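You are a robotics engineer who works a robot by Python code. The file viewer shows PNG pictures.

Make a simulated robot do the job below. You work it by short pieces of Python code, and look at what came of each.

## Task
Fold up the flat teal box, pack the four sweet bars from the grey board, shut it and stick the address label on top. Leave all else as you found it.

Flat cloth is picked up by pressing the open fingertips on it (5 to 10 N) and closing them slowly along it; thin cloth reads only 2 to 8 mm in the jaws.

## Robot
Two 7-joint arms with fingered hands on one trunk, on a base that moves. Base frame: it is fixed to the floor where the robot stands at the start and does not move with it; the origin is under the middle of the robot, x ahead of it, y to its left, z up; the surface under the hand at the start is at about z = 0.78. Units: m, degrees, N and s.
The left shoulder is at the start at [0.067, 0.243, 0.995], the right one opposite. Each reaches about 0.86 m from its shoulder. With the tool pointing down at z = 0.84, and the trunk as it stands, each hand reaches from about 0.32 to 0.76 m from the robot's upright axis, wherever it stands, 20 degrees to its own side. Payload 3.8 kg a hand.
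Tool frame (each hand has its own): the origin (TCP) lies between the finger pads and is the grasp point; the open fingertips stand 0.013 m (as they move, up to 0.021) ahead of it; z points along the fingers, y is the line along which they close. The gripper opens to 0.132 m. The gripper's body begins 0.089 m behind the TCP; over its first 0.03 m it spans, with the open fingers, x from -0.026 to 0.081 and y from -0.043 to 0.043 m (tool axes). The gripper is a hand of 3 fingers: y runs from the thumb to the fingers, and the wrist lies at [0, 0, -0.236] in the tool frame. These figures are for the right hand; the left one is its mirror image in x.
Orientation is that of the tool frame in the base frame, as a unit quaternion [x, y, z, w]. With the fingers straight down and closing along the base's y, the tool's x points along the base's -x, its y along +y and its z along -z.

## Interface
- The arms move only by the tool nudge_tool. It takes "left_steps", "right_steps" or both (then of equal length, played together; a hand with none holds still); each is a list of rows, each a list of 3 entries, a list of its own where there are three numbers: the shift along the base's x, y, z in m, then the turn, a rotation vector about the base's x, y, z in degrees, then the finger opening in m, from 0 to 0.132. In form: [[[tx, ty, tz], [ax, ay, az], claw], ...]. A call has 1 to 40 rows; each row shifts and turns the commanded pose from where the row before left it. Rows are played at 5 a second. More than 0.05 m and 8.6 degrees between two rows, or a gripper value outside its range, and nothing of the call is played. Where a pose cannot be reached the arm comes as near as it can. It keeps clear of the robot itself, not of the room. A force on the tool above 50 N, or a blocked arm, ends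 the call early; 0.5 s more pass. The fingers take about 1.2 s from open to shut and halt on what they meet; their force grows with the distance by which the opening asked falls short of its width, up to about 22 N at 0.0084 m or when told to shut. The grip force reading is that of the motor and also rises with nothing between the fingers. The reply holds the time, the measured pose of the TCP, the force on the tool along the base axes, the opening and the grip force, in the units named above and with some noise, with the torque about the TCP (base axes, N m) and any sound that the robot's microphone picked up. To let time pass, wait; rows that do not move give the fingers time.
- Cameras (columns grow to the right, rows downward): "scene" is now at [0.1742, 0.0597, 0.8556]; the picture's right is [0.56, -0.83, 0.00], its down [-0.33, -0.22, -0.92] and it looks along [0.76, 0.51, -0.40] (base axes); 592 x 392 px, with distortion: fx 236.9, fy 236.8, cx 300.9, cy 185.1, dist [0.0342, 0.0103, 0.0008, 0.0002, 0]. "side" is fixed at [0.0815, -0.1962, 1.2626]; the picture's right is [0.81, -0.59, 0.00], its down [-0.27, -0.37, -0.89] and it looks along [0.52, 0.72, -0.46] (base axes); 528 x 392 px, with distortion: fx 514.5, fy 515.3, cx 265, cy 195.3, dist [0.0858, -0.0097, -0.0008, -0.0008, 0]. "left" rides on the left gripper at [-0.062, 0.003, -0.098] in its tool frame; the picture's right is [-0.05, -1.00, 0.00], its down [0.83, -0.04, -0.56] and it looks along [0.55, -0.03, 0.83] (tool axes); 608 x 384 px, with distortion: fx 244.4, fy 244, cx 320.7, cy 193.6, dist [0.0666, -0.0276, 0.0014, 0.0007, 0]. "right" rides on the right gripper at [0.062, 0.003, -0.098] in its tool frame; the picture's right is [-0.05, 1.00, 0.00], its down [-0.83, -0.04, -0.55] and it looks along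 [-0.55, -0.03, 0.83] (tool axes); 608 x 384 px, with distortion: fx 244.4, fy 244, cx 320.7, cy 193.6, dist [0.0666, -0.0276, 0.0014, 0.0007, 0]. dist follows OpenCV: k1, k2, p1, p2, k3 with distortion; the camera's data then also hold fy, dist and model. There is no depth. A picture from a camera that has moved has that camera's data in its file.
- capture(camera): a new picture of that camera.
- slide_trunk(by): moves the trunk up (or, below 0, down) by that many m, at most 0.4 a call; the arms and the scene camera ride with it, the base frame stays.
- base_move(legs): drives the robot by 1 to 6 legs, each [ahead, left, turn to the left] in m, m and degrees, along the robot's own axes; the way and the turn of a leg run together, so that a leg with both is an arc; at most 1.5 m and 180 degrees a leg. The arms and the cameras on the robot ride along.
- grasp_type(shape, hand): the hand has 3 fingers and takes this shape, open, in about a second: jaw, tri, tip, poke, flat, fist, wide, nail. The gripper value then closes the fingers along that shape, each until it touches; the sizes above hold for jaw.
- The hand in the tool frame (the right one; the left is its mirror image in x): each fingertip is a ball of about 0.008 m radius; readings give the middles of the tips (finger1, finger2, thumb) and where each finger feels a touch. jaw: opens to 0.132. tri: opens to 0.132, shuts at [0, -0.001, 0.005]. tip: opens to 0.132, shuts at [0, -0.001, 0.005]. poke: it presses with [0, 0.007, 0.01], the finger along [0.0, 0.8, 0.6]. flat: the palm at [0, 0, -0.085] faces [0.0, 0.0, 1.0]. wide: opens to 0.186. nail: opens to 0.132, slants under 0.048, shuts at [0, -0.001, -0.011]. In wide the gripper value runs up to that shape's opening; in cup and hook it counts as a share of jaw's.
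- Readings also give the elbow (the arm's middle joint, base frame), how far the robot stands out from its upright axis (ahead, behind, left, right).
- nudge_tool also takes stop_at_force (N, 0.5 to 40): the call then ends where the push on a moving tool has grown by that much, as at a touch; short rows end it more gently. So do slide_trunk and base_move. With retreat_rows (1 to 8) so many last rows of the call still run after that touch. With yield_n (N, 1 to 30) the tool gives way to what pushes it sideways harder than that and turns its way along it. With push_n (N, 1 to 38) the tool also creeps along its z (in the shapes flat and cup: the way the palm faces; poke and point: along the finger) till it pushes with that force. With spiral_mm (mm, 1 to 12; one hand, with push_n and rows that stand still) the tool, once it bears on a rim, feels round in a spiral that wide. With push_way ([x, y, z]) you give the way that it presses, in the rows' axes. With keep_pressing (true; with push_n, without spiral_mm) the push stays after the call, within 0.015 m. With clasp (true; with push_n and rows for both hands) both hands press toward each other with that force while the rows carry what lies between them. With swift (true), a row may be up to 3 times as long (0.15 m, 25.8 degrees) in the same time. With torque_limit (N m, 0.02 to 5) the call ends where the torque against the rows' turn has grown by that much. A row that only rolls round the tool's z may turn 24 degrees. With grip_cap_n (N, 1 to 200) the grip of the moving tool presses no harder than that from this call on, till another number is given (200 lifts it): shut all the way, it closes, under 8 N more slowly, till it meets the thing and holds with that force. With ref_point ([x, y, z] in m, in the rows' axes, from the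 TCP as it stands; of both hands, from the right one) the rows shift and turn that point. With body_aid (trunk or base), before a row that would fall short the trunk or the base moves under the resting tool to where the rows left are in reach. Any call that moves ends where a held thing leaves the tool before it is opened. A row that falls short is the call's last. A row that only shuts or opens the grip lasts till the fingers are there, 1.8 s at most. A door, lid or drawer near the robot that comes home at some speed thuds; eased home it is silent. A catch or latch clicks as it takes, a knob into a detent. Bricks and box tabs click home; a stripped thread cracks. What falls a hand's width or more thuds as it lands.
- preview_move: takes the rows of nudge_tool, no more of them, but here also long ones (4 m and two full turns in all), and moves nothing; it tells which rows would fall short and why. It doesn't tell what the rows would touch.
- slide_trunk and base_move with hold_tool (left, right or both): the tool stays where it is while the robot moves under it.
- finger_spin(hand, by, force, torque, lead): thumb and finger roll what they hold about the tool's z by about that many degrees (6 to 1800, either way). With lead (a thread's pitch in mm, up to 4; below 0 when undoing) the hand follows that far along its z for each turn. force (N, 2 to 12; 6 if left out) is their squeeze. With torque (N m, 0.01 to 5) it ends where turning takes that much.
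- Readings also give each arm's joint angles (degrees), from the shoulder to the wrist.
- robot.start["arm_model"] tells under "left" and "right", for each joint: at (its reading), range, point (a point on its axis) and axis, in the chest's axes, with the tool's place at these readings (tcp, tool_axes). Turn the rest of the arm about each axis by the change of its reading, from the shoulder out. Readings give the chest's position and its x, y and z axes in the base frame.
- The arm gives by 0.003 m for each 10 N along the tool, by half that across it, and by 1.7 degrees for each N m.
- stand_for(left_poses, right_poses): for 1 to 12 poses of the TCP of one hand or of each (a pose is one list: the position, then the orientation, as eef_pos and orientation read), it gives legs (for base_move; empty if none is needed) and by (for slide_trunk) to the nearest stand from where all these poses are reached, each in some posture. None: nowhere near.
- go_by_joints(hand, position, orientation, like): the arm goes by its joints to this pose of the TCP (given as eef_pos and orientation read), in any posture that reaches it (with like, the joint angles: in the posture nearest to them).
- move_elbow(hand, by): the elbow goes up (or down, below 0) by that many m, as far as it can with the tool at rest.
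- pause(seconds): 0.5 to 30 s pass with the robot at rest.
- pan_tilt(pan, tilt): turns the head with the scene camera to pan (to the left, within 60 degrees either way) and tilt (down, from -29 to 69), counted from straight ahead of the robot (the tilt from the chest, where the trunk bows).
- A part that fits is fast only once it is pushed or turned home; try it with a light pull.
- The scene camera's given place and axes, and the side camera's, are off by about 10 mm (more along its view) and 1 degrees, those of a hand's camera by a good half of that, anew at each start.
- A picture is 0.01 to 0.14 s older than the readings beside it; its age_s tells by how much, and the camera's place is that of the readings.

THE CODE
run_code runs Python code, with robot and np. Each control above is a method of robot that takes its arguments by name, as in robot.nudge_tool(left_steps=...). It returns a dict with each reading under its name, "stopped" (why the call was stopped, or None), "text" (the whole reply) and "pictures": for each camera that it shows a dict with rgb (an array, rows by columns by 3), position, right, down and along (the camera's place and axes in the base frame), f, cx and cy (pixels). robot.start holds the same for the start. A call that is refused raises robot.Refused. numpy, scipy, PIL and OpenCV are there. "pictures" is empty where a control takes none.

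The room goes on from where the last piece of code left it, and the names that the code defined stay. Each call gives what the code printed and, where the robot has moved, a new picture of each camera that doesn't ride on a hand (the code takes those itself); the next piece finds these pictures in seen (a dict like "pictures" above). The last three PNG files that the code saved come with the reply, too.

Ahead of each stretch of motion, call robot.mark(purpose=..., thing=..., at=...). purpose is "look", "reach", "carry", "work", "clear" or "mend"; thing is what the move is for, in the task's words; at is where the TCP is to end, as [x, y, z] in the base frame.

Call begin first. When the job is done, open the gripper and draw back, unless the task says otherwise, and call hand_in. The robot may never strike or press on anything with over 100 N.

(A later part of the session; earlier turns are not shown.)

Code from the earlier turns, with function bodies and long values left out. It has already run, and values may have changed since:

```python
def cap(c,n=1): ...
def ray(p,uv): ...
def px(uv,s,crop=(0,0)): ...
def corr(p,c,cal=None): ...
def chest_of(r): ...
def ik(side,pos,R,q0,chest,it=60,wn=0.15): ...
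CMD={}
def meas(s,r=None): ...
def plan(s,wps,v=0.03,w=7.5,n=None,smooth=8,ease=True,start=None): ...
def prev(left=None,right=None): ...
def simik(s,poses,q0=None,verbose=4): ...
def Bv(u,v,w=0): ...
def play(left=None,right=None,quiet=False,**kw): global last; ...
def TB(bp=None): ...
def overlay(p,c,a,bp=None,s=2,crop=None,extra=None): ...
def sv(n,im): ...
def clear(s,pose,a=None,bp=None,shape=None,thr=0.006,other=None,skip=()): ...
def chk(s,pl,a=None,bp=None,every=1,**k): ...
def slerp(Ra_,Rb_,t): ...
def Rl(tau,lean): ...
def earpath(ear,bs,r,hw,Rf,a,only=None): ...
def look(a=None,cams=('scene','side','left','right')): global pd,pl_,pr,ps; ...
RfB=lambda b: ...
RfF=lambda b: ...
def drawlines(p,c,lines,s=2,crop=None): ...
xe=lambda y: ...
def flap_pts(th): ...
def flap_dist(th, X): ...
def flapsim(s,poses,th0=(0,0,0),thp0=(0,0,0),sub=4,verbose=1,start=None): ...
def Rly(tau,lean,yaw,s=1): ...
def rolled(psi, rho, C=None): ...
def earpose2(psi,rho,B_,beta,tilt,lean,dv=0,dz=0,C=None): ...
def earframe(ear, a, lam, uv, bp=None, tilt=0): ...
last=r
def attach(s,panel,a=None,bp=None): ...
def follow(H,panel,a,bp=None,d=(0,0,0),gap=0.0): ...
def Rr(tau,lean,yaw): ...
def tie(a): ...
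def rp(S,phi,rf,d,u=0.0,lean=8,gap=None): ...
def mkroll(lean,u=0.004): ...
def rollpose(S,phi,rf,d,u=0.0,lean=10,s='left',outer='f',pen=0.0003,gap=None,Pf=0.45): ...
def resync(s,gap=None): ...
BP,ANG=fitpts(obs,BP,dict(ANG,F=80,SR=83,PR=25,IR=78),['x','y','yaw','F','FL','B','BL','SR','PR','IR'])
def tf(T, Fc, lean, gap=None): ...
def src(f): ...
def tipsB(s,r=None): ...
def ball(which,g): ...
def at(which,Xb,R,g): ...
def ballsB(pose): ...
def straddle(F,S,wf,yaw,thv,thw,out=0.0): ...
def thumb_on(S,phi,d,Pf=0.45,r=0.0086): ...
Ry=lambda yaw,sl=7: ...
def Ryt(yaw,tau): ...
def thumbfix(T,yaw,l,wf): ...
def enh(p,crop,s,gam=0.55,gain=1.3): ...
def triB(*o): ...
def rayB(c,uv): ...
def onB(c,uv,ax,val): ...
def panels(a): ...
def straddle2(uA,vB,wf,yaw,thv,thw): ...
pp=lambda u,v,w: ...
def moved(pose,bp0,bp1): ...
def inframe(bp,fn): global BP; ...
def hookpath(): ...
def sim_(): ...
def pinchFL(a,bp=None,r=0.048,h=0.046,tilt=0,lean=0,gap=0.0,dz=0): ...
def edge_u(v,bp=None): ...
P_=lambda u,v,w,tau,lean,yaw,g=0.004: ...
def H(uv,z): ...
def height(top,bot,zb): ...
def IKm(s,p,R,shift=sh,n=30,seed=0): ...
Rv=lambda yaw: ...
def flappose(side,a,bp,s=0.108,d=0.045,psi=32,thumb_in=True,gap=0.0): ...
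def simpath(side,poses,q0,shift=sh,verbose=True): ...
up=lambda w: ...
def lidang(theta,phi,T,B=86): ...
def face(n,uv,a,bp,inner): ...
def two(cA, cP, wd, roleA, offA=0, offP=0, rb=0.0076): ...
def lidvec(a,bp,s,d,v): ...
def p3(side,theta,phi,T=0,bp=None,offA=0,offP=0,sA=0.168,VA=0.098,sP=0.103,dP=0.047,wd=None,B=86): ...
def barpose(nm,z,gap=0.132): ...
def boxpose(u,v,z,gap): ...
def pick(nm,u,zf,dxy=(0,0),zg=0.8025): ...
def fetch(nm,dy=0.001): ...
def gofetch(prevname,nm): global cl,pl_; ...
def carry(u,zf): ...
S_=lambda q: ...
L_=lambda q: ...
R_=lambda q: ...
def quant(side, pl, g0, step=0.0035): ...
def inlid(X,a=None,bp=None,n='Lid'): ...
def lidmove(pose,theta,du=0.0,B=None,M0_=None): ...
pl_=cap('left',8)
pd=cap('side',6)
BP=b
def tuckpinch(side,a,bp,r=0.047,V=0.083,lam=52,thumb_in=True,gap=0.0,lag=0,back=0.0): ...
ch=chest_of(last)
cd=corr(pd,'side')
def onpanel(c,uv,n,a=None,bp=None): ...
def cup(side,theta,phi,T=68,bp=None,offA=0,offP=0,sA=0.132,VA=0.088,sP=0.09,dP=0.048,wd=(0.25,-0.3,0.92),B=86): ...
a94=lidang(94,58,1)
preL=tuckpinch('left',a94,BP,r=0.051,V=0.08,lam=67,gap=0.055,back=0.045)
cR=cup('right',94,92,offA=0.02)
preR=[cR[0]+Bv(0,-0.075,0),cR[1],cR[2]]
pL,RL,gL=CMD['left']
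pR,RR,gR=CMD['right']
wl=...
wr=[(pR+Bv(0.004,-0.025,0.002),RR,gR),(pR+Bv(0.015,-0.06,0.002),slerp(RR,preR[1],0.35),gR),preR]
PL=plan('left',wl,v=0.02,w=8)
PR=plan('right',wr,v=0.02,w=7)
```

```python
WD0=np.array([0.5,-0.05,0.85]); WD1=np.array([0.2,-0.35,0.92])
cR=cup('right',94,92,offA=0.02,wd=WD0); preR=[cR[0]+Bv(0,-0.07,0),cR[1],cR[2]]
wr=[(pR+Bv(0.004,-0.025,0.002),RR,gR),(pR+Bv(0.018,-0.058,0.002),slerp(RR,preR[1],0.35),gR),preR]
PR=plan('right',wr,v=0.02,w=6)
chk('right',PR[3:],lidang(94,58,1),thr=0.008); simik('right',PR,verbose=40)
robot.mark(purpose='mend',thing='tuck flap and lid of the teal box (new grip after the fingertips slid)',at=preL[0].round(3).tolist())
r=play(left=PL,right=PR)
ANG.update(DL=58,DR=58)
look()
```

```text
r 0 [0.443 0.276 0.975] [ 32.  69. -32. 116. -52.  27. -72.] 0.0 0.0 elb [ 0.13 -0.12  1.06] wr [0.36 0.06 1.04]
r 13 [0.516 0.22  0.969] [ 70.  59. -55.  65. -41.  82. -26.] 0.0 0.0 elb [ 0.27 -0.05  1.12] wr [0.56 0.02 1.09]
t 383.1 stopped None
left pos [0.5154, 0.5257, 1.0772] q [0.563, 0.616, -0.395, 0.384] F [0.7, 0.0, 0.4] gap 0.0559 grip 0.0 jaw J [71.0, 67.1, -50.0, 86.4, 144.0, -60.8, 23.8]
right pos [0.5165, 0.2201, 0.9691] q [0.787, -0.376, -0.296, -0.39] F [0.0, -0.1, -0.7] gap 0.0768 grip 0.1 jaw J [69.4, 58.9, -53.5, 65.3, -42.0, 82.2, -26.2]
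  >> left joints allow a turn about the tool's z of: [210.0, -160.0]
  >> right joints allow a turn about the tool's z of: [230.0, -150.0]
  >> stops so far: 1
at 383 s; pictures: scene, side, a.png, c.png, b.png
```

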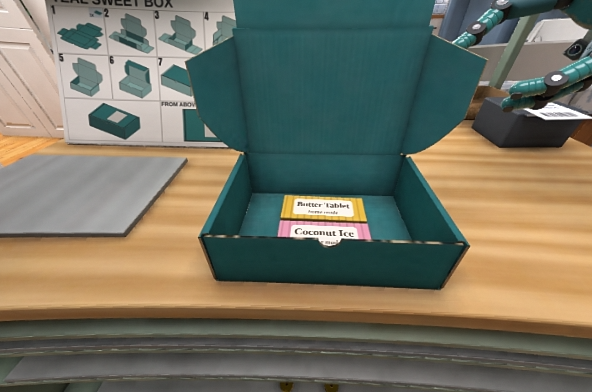

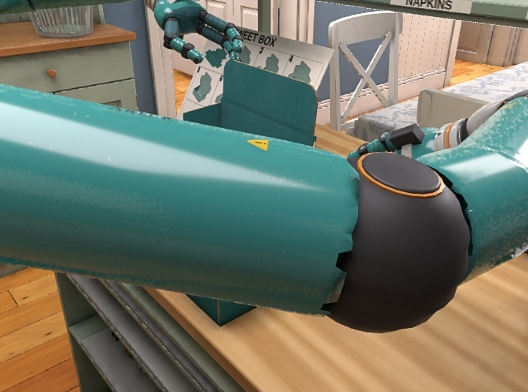

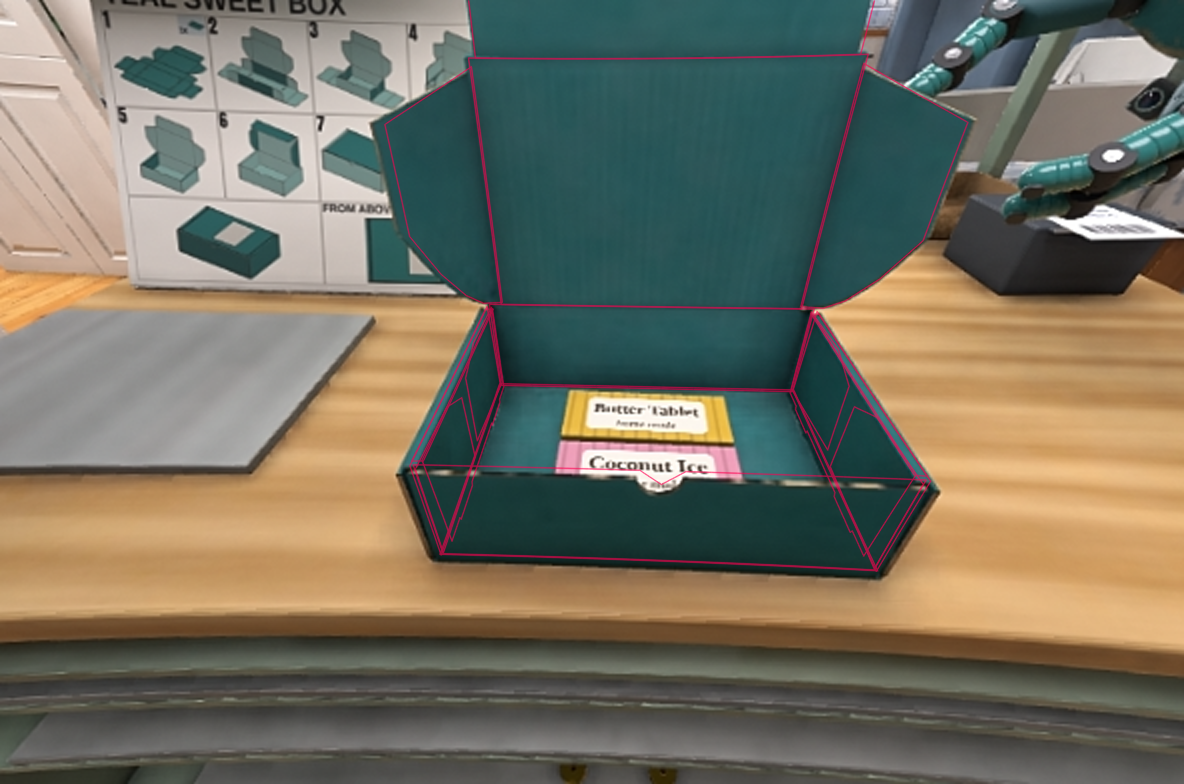

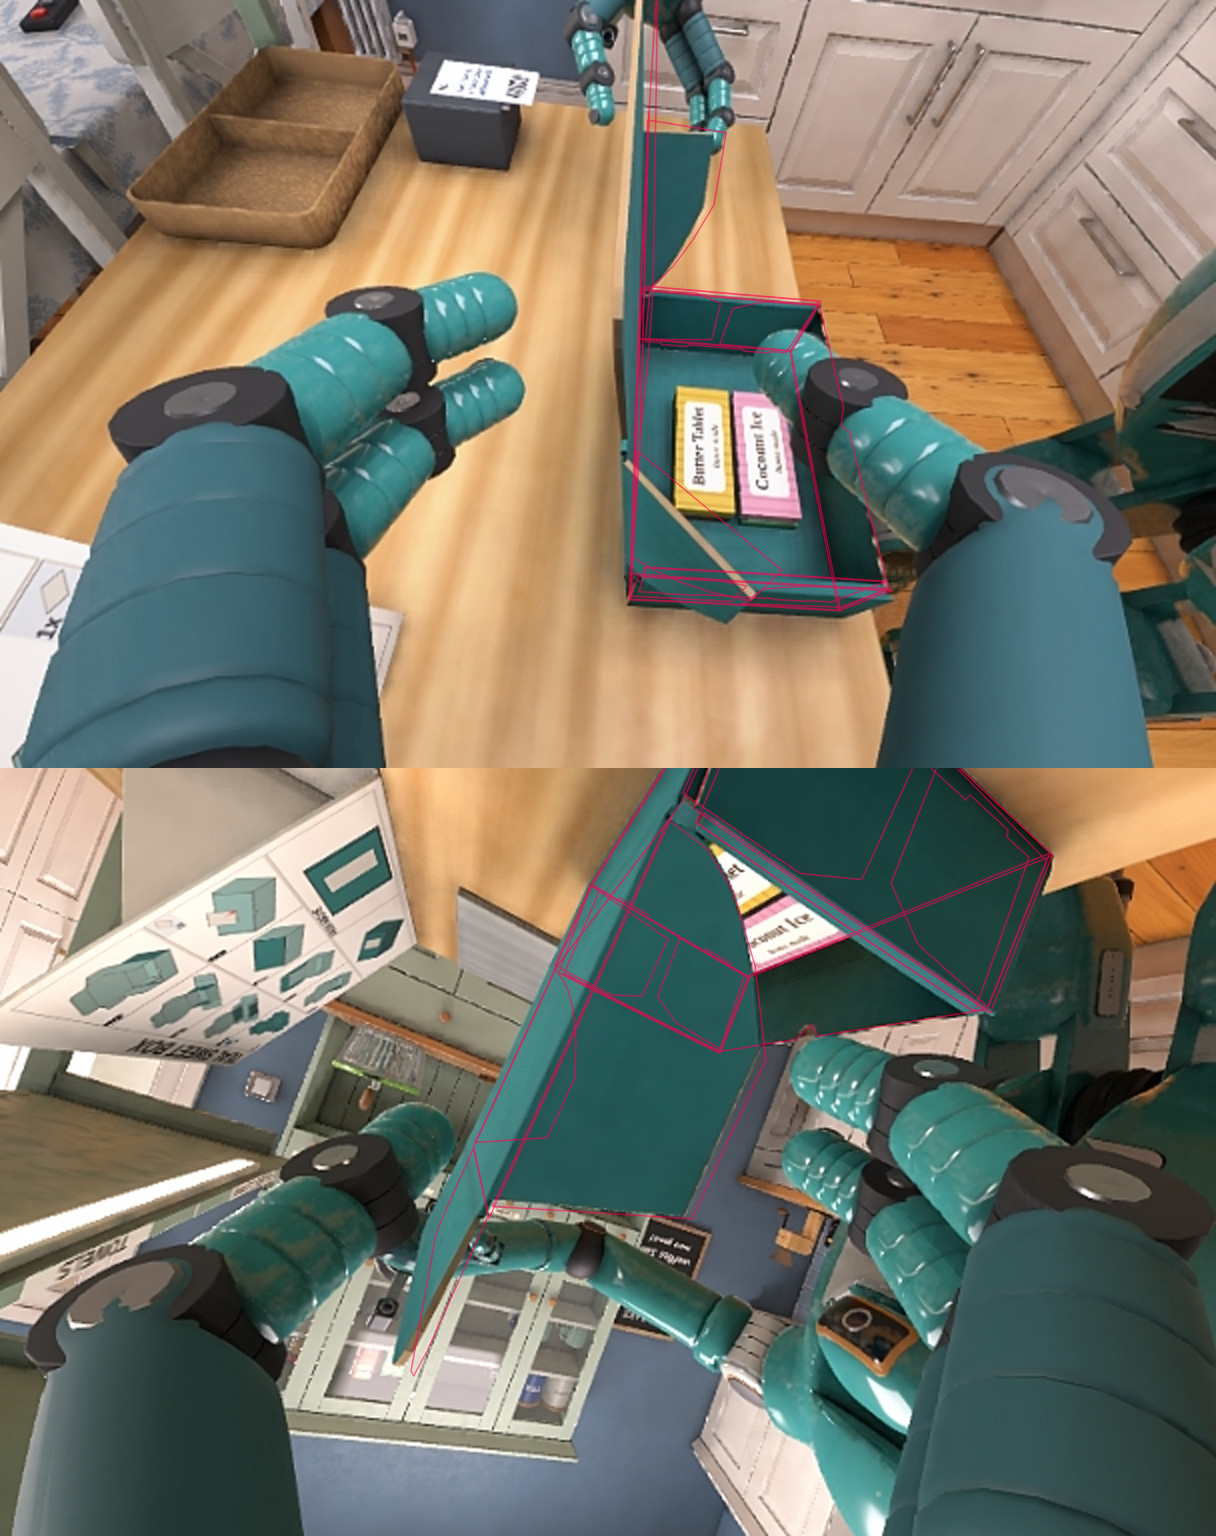

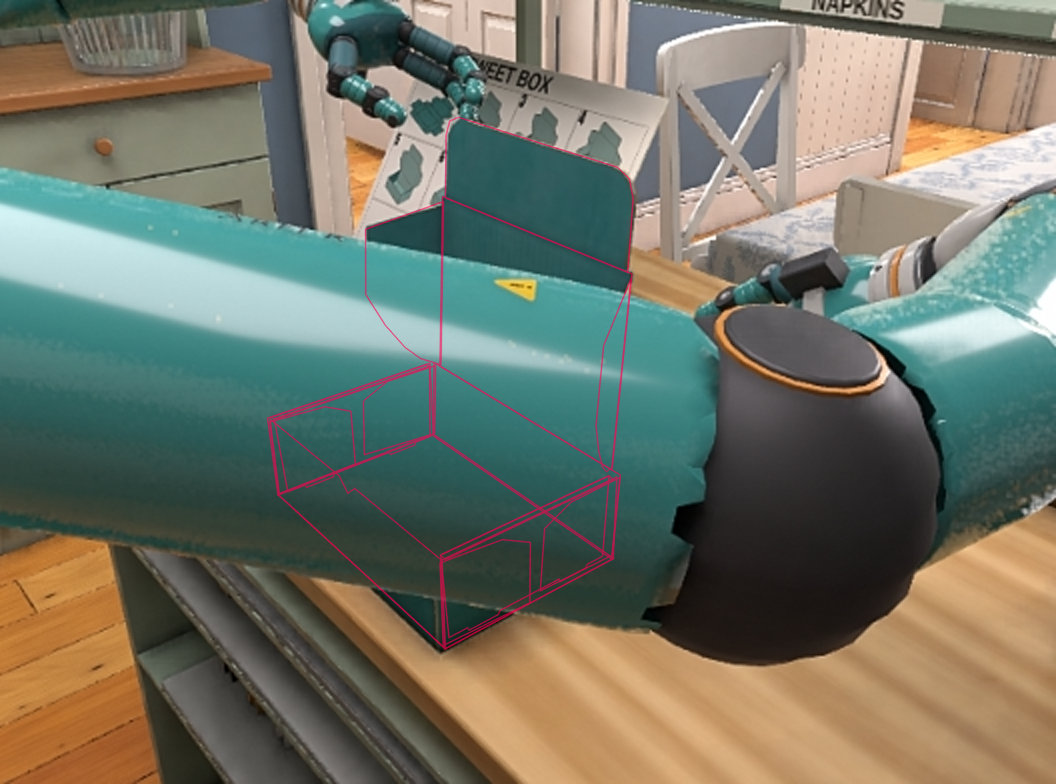

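```python
ANG.update(DL=51,DR=55,Lid=-1,T=0)
def tp(T,gap=0.0,back=0.0,th=None,lag=None): 
    return tuckpinch('left',lidang(95+4*min(1,T/60) if th is None else th,52,T),BP,r=0.050,V=0.08,lam=67,gap=gap,back=back,lag=20*(T/122)**2 if lag is None else lag)
robot.mark(purpose='reach',thing='tuck flap of the lid',at=tp(0)[0].round(3).tolist())
r=play(left=[tp(0,0.046,0.032),tp(0,0.036,0.016),tp(0,0.026,0.003),tp(0,0.012,0),tp(0,0,0),tp(0,0,0)],grip_cap_n=14)
print([inlid(meas('left')[0]+meas('left')[1]@np.array(t)).tolist() for t in r['left_fingertips']])
if r['left_grasp_force']>8 and r['left_touch'][2] is not None:
    Ts=[4,11,19,27,35,43,51,59,67,75,83,91,99,107,114,120,123,123]
    SW=[tp(T) for T in Ts]
    robot.mark(purpose='work',thing='tuck flap of the lid',at=SW[-1][0].round(3).tolist())
    r=play(left=SW)
    look(lidang(99,52,123))
```

```text
t 385.7 stopped None
left pos [0.5211, 0.4833, 1.0585] q [0.556, 0.621, -0.406, 0.375] F [0.7, 0.4, -0.6] gap 0.0 grip 13.5 jaw J [72.1, 61.6, -52.2, 85.7, 140.9, -57.3, 26.9]
  >> left_mean force: [0.27, 0.49, 0.15]
  >> left_touch: [[-0.0115, 0.0027, 0.0045], [0.0112, 0.0021, 0.0058], [0.0001, -0.0007, 0.004]]
  >> right_mean force: [0.0, 0.29, 0.24]
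  >> left joints allow a turn about the tool's z of: [210.0, -160.0]
  >> stops so far: 1
[[0.2133, -0.0082, 0.0741], [0.1902, -0.0082, 0.0821], [0.2023, 0.0066, 0.079]]
t 389.5 stopped None
left pos [0.4796, 0.4812, 0.9913] q [0.682, 0.134, 0.188, 0.694] F [-1.2, 0.3, 8.0] gap 0.0 grip 14.0 jaw J [25.4, 42.8, -19.2, 109.1, 117.2, -30.6, -71.3]
  >> left_touch: [[-0.0096, 0.0013, 0.0055], [0.0118, 0.0055, 0.0069], [-0.0013, 0.0006, 0.0043]]
  >> left joints allow a turn about the tool's z of: [110.0, -280.0]
  >> stops so far: 1
at 390 s; pictures: scene, side, a.png, c.png, b.png
```

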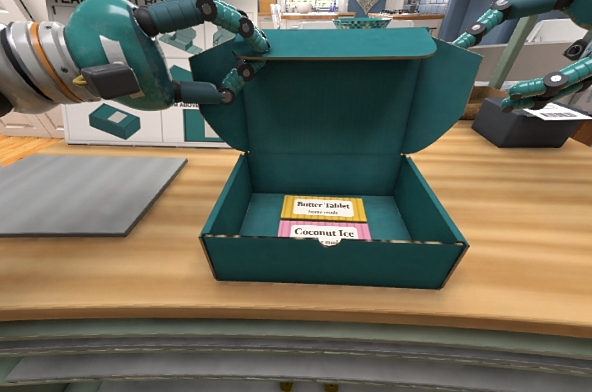

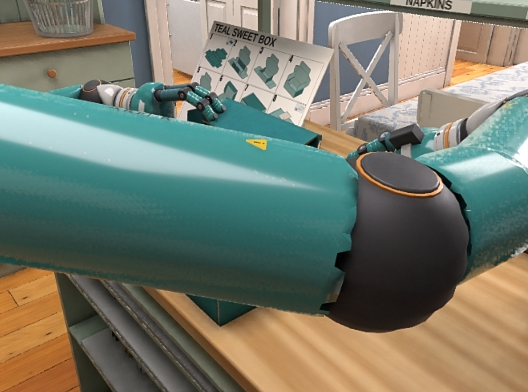

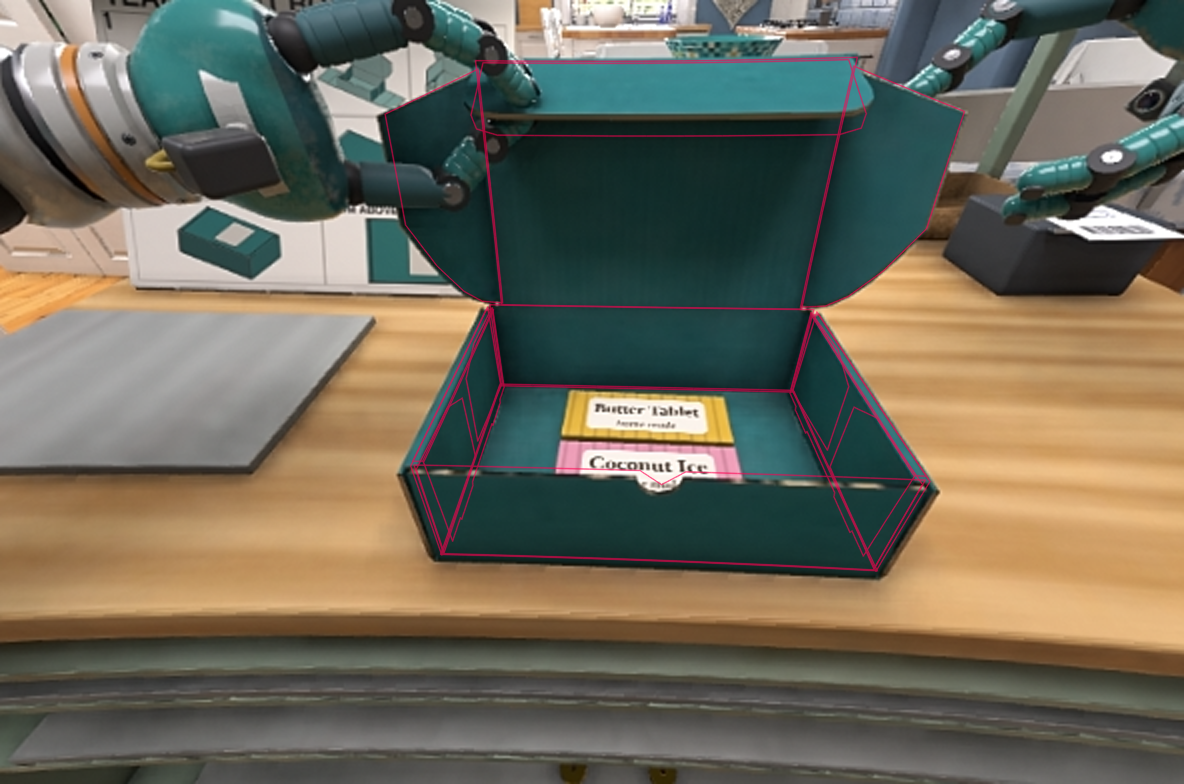

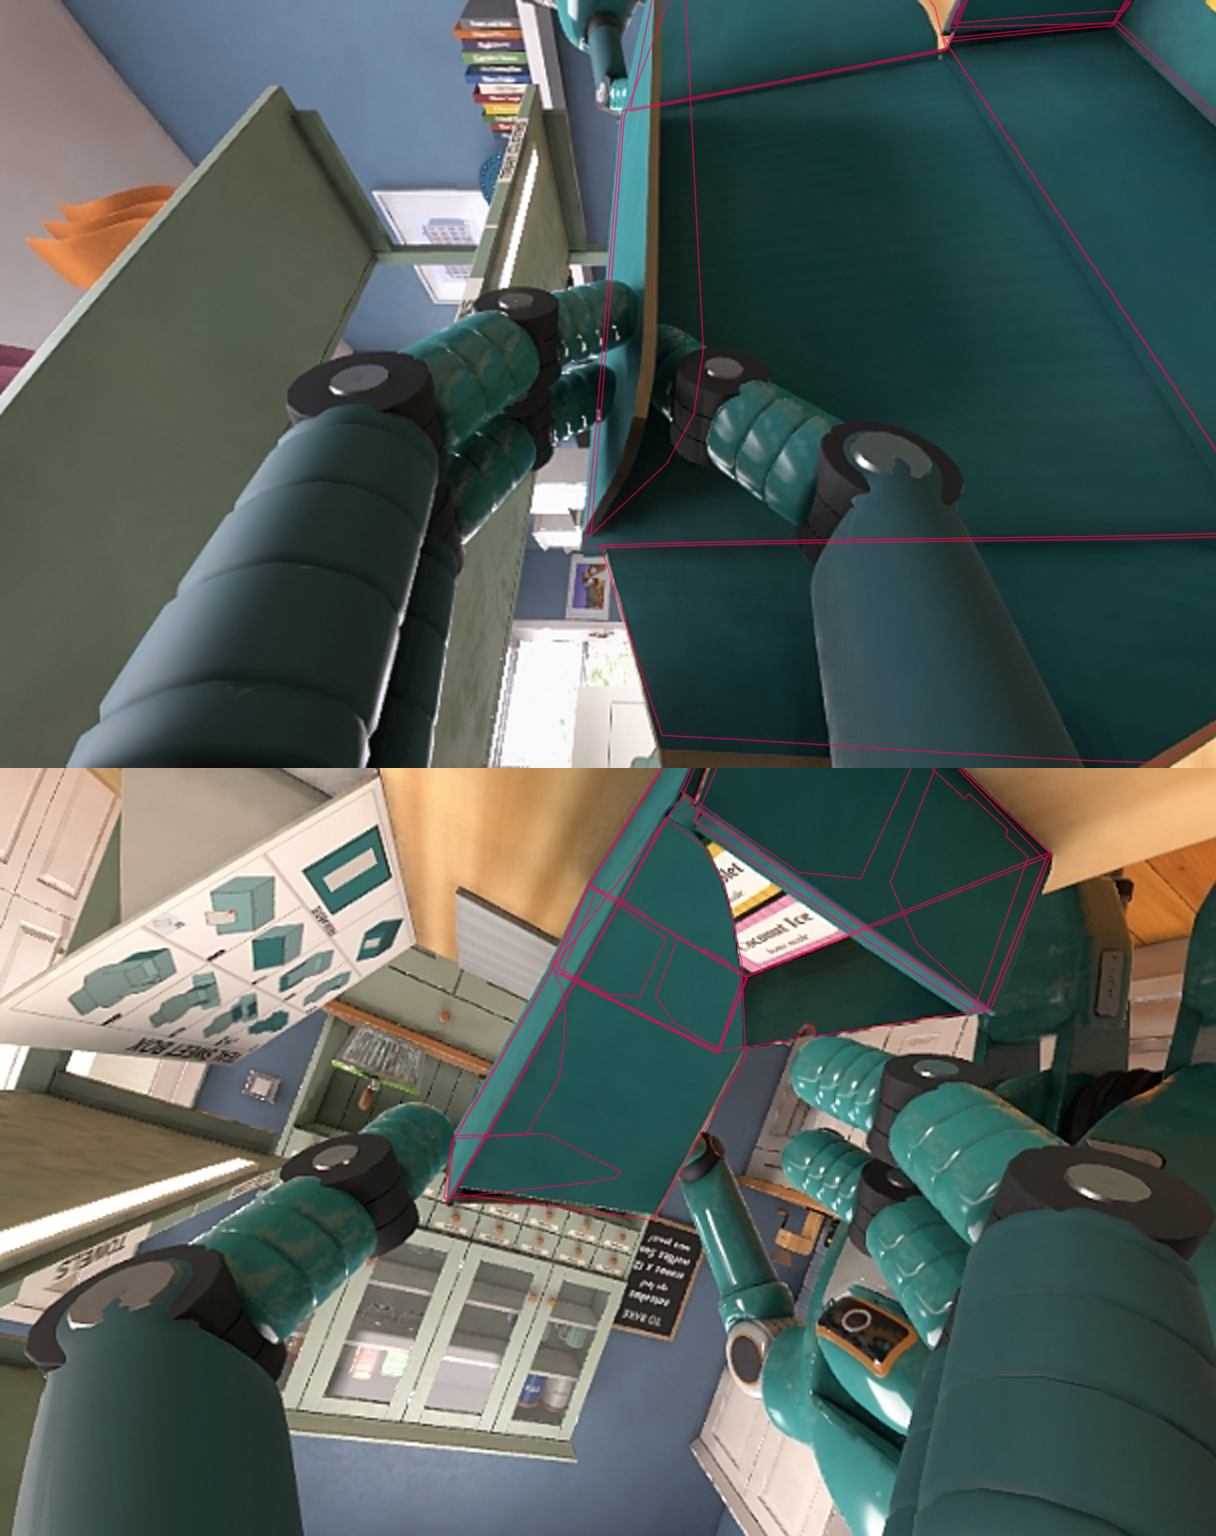

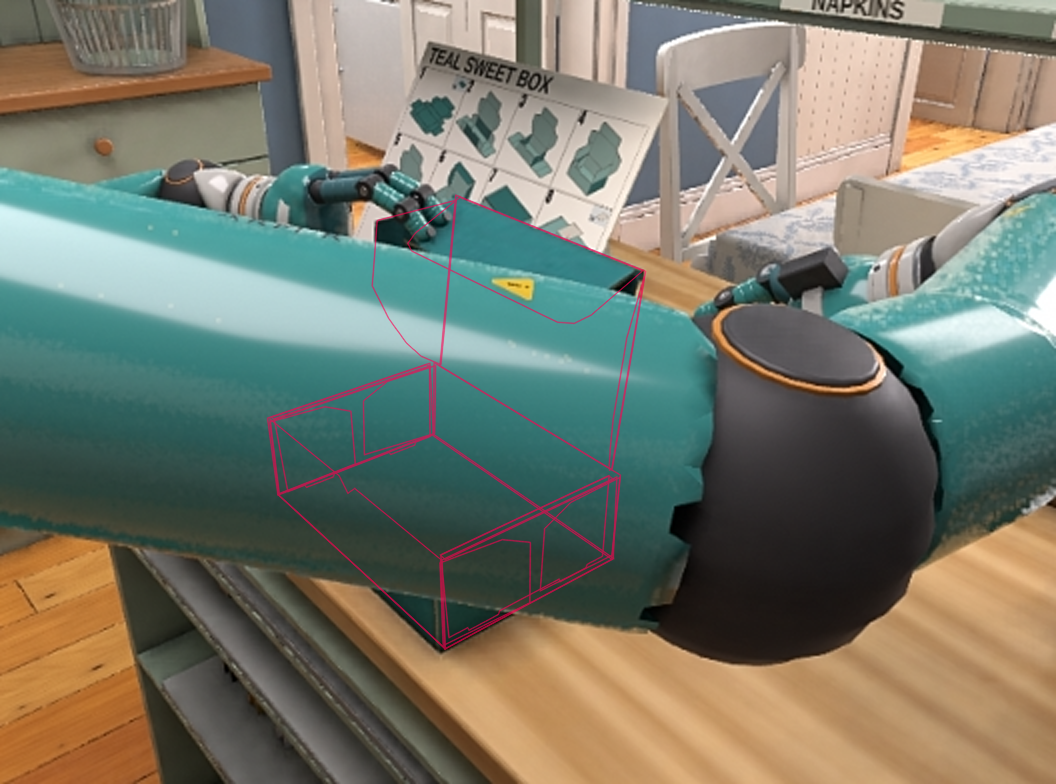

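```python
SW2=[tp(128,lag=20),tp(133,lag=20),tp(136,lag=20),tp(136,lag=20)]
print(clear('left',SW2[-1],lidang(99,50,126),BP,thr=0.02,skip=('T',)))
robot.mark(purpose='work',thing='tuck flap of the lid',at=SW2[-1][0].round(3).tolist())
r=play(left=SW2)
ps=cap('scene',3); pl_=cap('left',3)
sv('a.png',np.vstack([overlay(ps,'scene',lidang(99,52,125),s=2)[:400,:1184],overlay(pl_,'left',lidang(99,52,125),s=2)[:,:1184]]))
```

```text
['Lid:f2tip0 19', 'DL:thprox -12']
t 390.5 stopped None
left pos [0.4848, 0.4808, 0.9809] q [0.66, 0.052, 0.268, 0.7] F [0.1, 0.5, 8.5] gap 0.0 grip 14.1 jaw J [23.1, 33.6, -13.8, 103.1, 120.4, -38.5, -93.5]
  >> left_touch: [[-0.0105, 0.0013, 0.0052], [0.0122, 0.0061, 0.0075], [-0.0014, 0.0007, 0.0031]]
  >> left joints allow a turn about the tool's z of: [80.0, -290.0]
  >> stops so far: 1
at 390 s; pictures: scene, side, a.png
```

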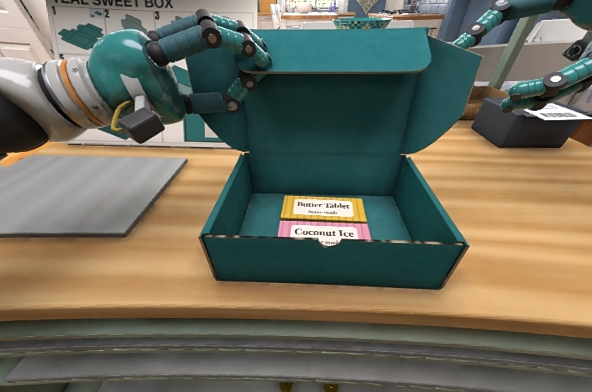

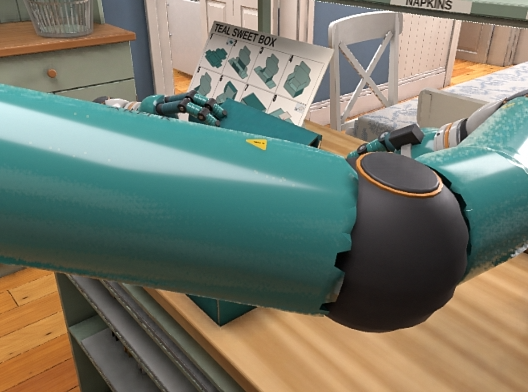

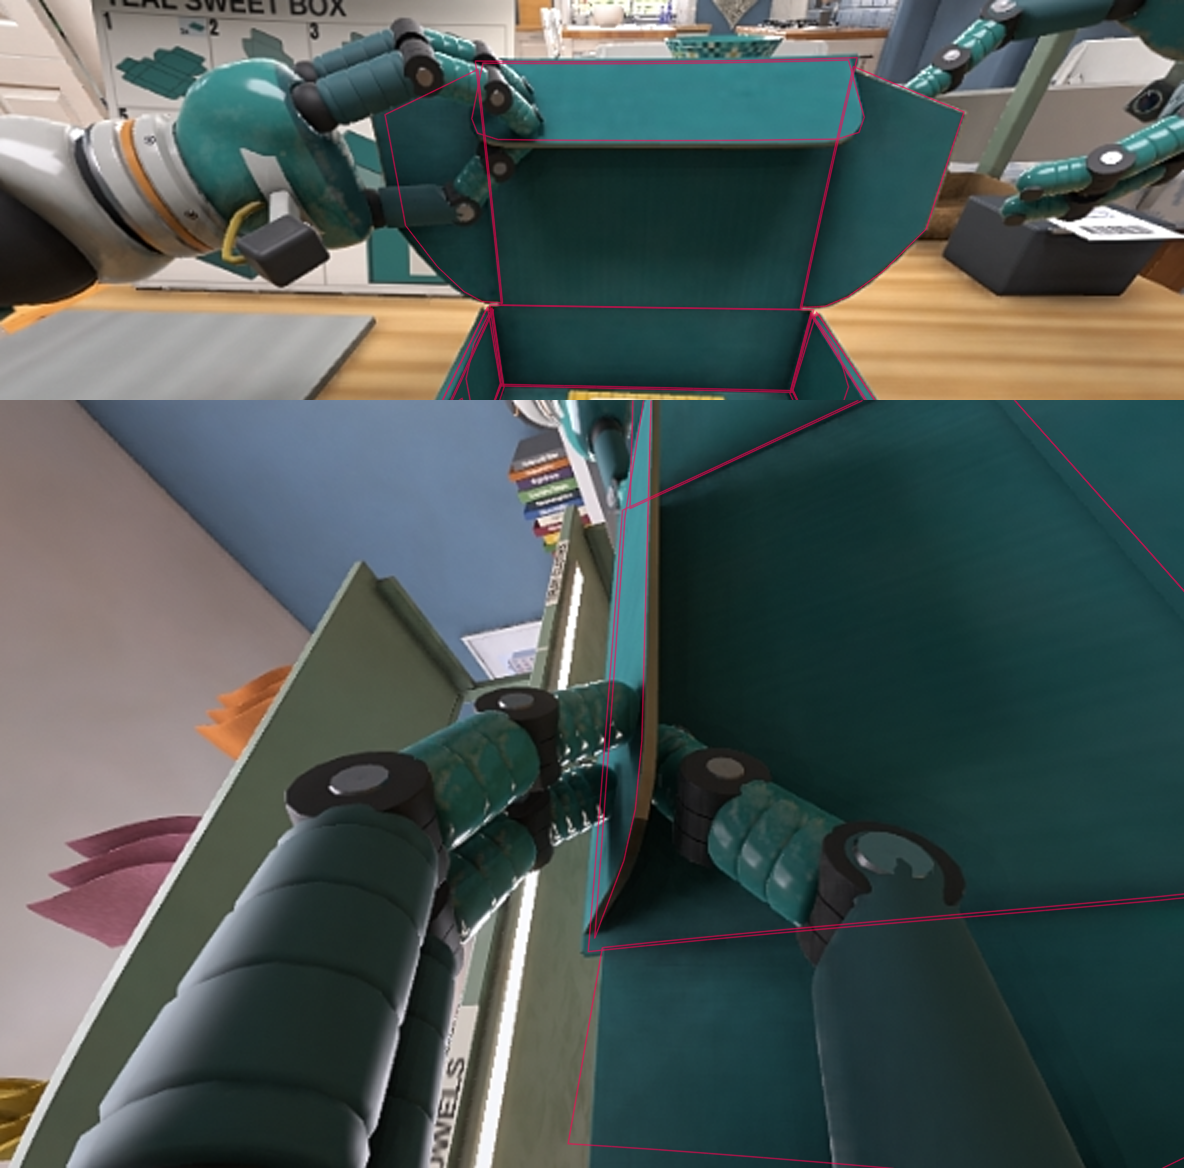

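```python
BK=[tp(T,lag=l,th=th) for T,l,th in [(130,19,99),(122,18,99),(113,16,99),(103,13,98.5),(93,10,98),(84,8,97.5),(77,6,97)]]
op=[tp(74,gap=0.016,lag=6,th=96.5),tp(73,gap=0.034,back=0.008,lag=8,th=96)]
cL=cup('left',95,92,offA=0.016,wd=WD0); preL=[cL[0]+Bv(0,0.066,0),cL[1],cL[2]]
w1=tp(73,gap=0.04,back=0.05,lag=12,th=96)
wl=[w1,(w1[0]*0.5+preL[0]*0.5+Bv(0,0.03,0.003),slerp(w1[1],preL[1],0.55),0.06),preL]
PL=plan('left',wl,v=0.02,w=8,start=op[-1])
chk('left',PL[1:],lidang(95,48,68),thr=0.008); prev(left=BK+op+PL); print(len(PL))
simik('left',BK+op+PL,verbose=4);
```

```text
PREVIEW: every row is in reach
left fingertips at the last pose, as now bent (base frame): [[0.501, 0.56, 0.977], [0.515, 0.568, 0.96], [0.495, 0.569, 0.964]]
9
l 0 [0.483 0.482 0.981] [ 24.  37. -16. 105. 119. -36. -85.] 0.0 0.0 elb [0.11 0.82 0.92] wr [0.38 0.69 0.96]
l 4 [0.473 0.481 1.012] [ 33.  57. -28. 115. 113. -24. -38.] 0.0 0.0 elb [0.15 0.89 1.  ] wr [0.37 0.69 1.04]
l 8 [0.469 0.489 1.03 ] [ 40.  65. -32. 117. 115. -25. -17.] 0.0 0.0 elb [0.16 0.91 1.06] wr [0.38 0.7  1.08]
l 12 [0.462 0.547 1.027] [ 36.  69. -24. 111. 126. -42. -17.] 0.0 0.0 elb [0.14 0.92 1.07] wr [0.39 0.76 1.1 ]
l 16 [0.495 0.574 0.977] [ 54.  61. -34.  83. 128. -72. -12.] 0.0 0.0 elb [0.22 0.88 1.07] wr [0.5  0.78 1.09]
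l 17 [0.5   0.572 0.969] [ 57.  58. -36.  79. 127. -76. -11.] 0.0 0.0 elb [0.23 0.87 1.07] wr [0.52 0.78 1.09]
at 390 s; pictures: scene, side
```

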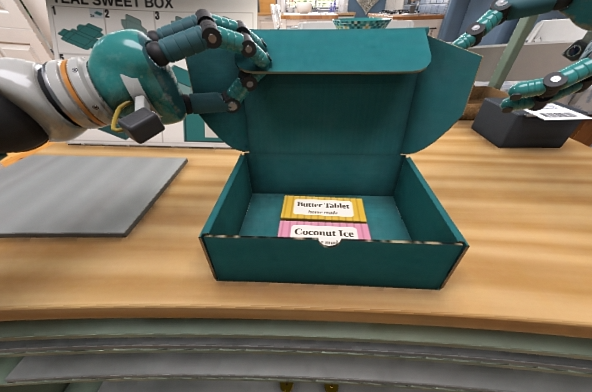

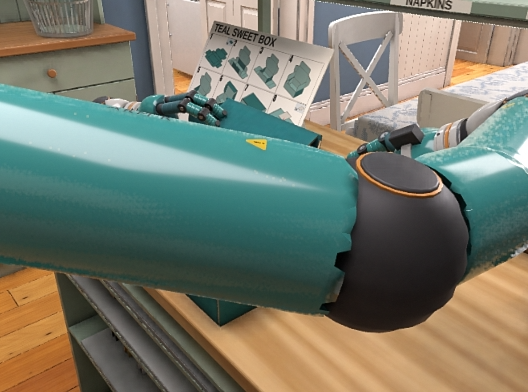

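```python
robot.mark(purpose='clear',thing='tuck flap of the lid',at=op[-1][0].round(3).tolist())
r=play(left=BK+op,quiet=True); print(r['stopped'],r['left_contact_force'],r['left_finger_gap'])
robot.mark(purpose='reach',thing='lid and left dust flap',at=preL[0].round(3).tolist())
r=play(left=PL)
ANG.update(T=68,DL=50,DR=54)
look()
```

```text
None [1.5, 0.0, 0.2] 0.0175
t 395.0 stopped None
left pos [0.5007, 0.5708, 0.9681] q [0.748, 0.438, -0.283, 0.41] F [-0.4, 0.1, -0.2] gap 0.0774 grip 0.0 jaw J [59.7, 61.9, -43.2, 79.3, 132.5, -72.6, -13.4]
  >> left joints allow a turn about the tool's z of: [170.0, -200.0]
  >> stops so far: 1
at 395 s; pictures: scene, side, a.png, c.png, b.png
```

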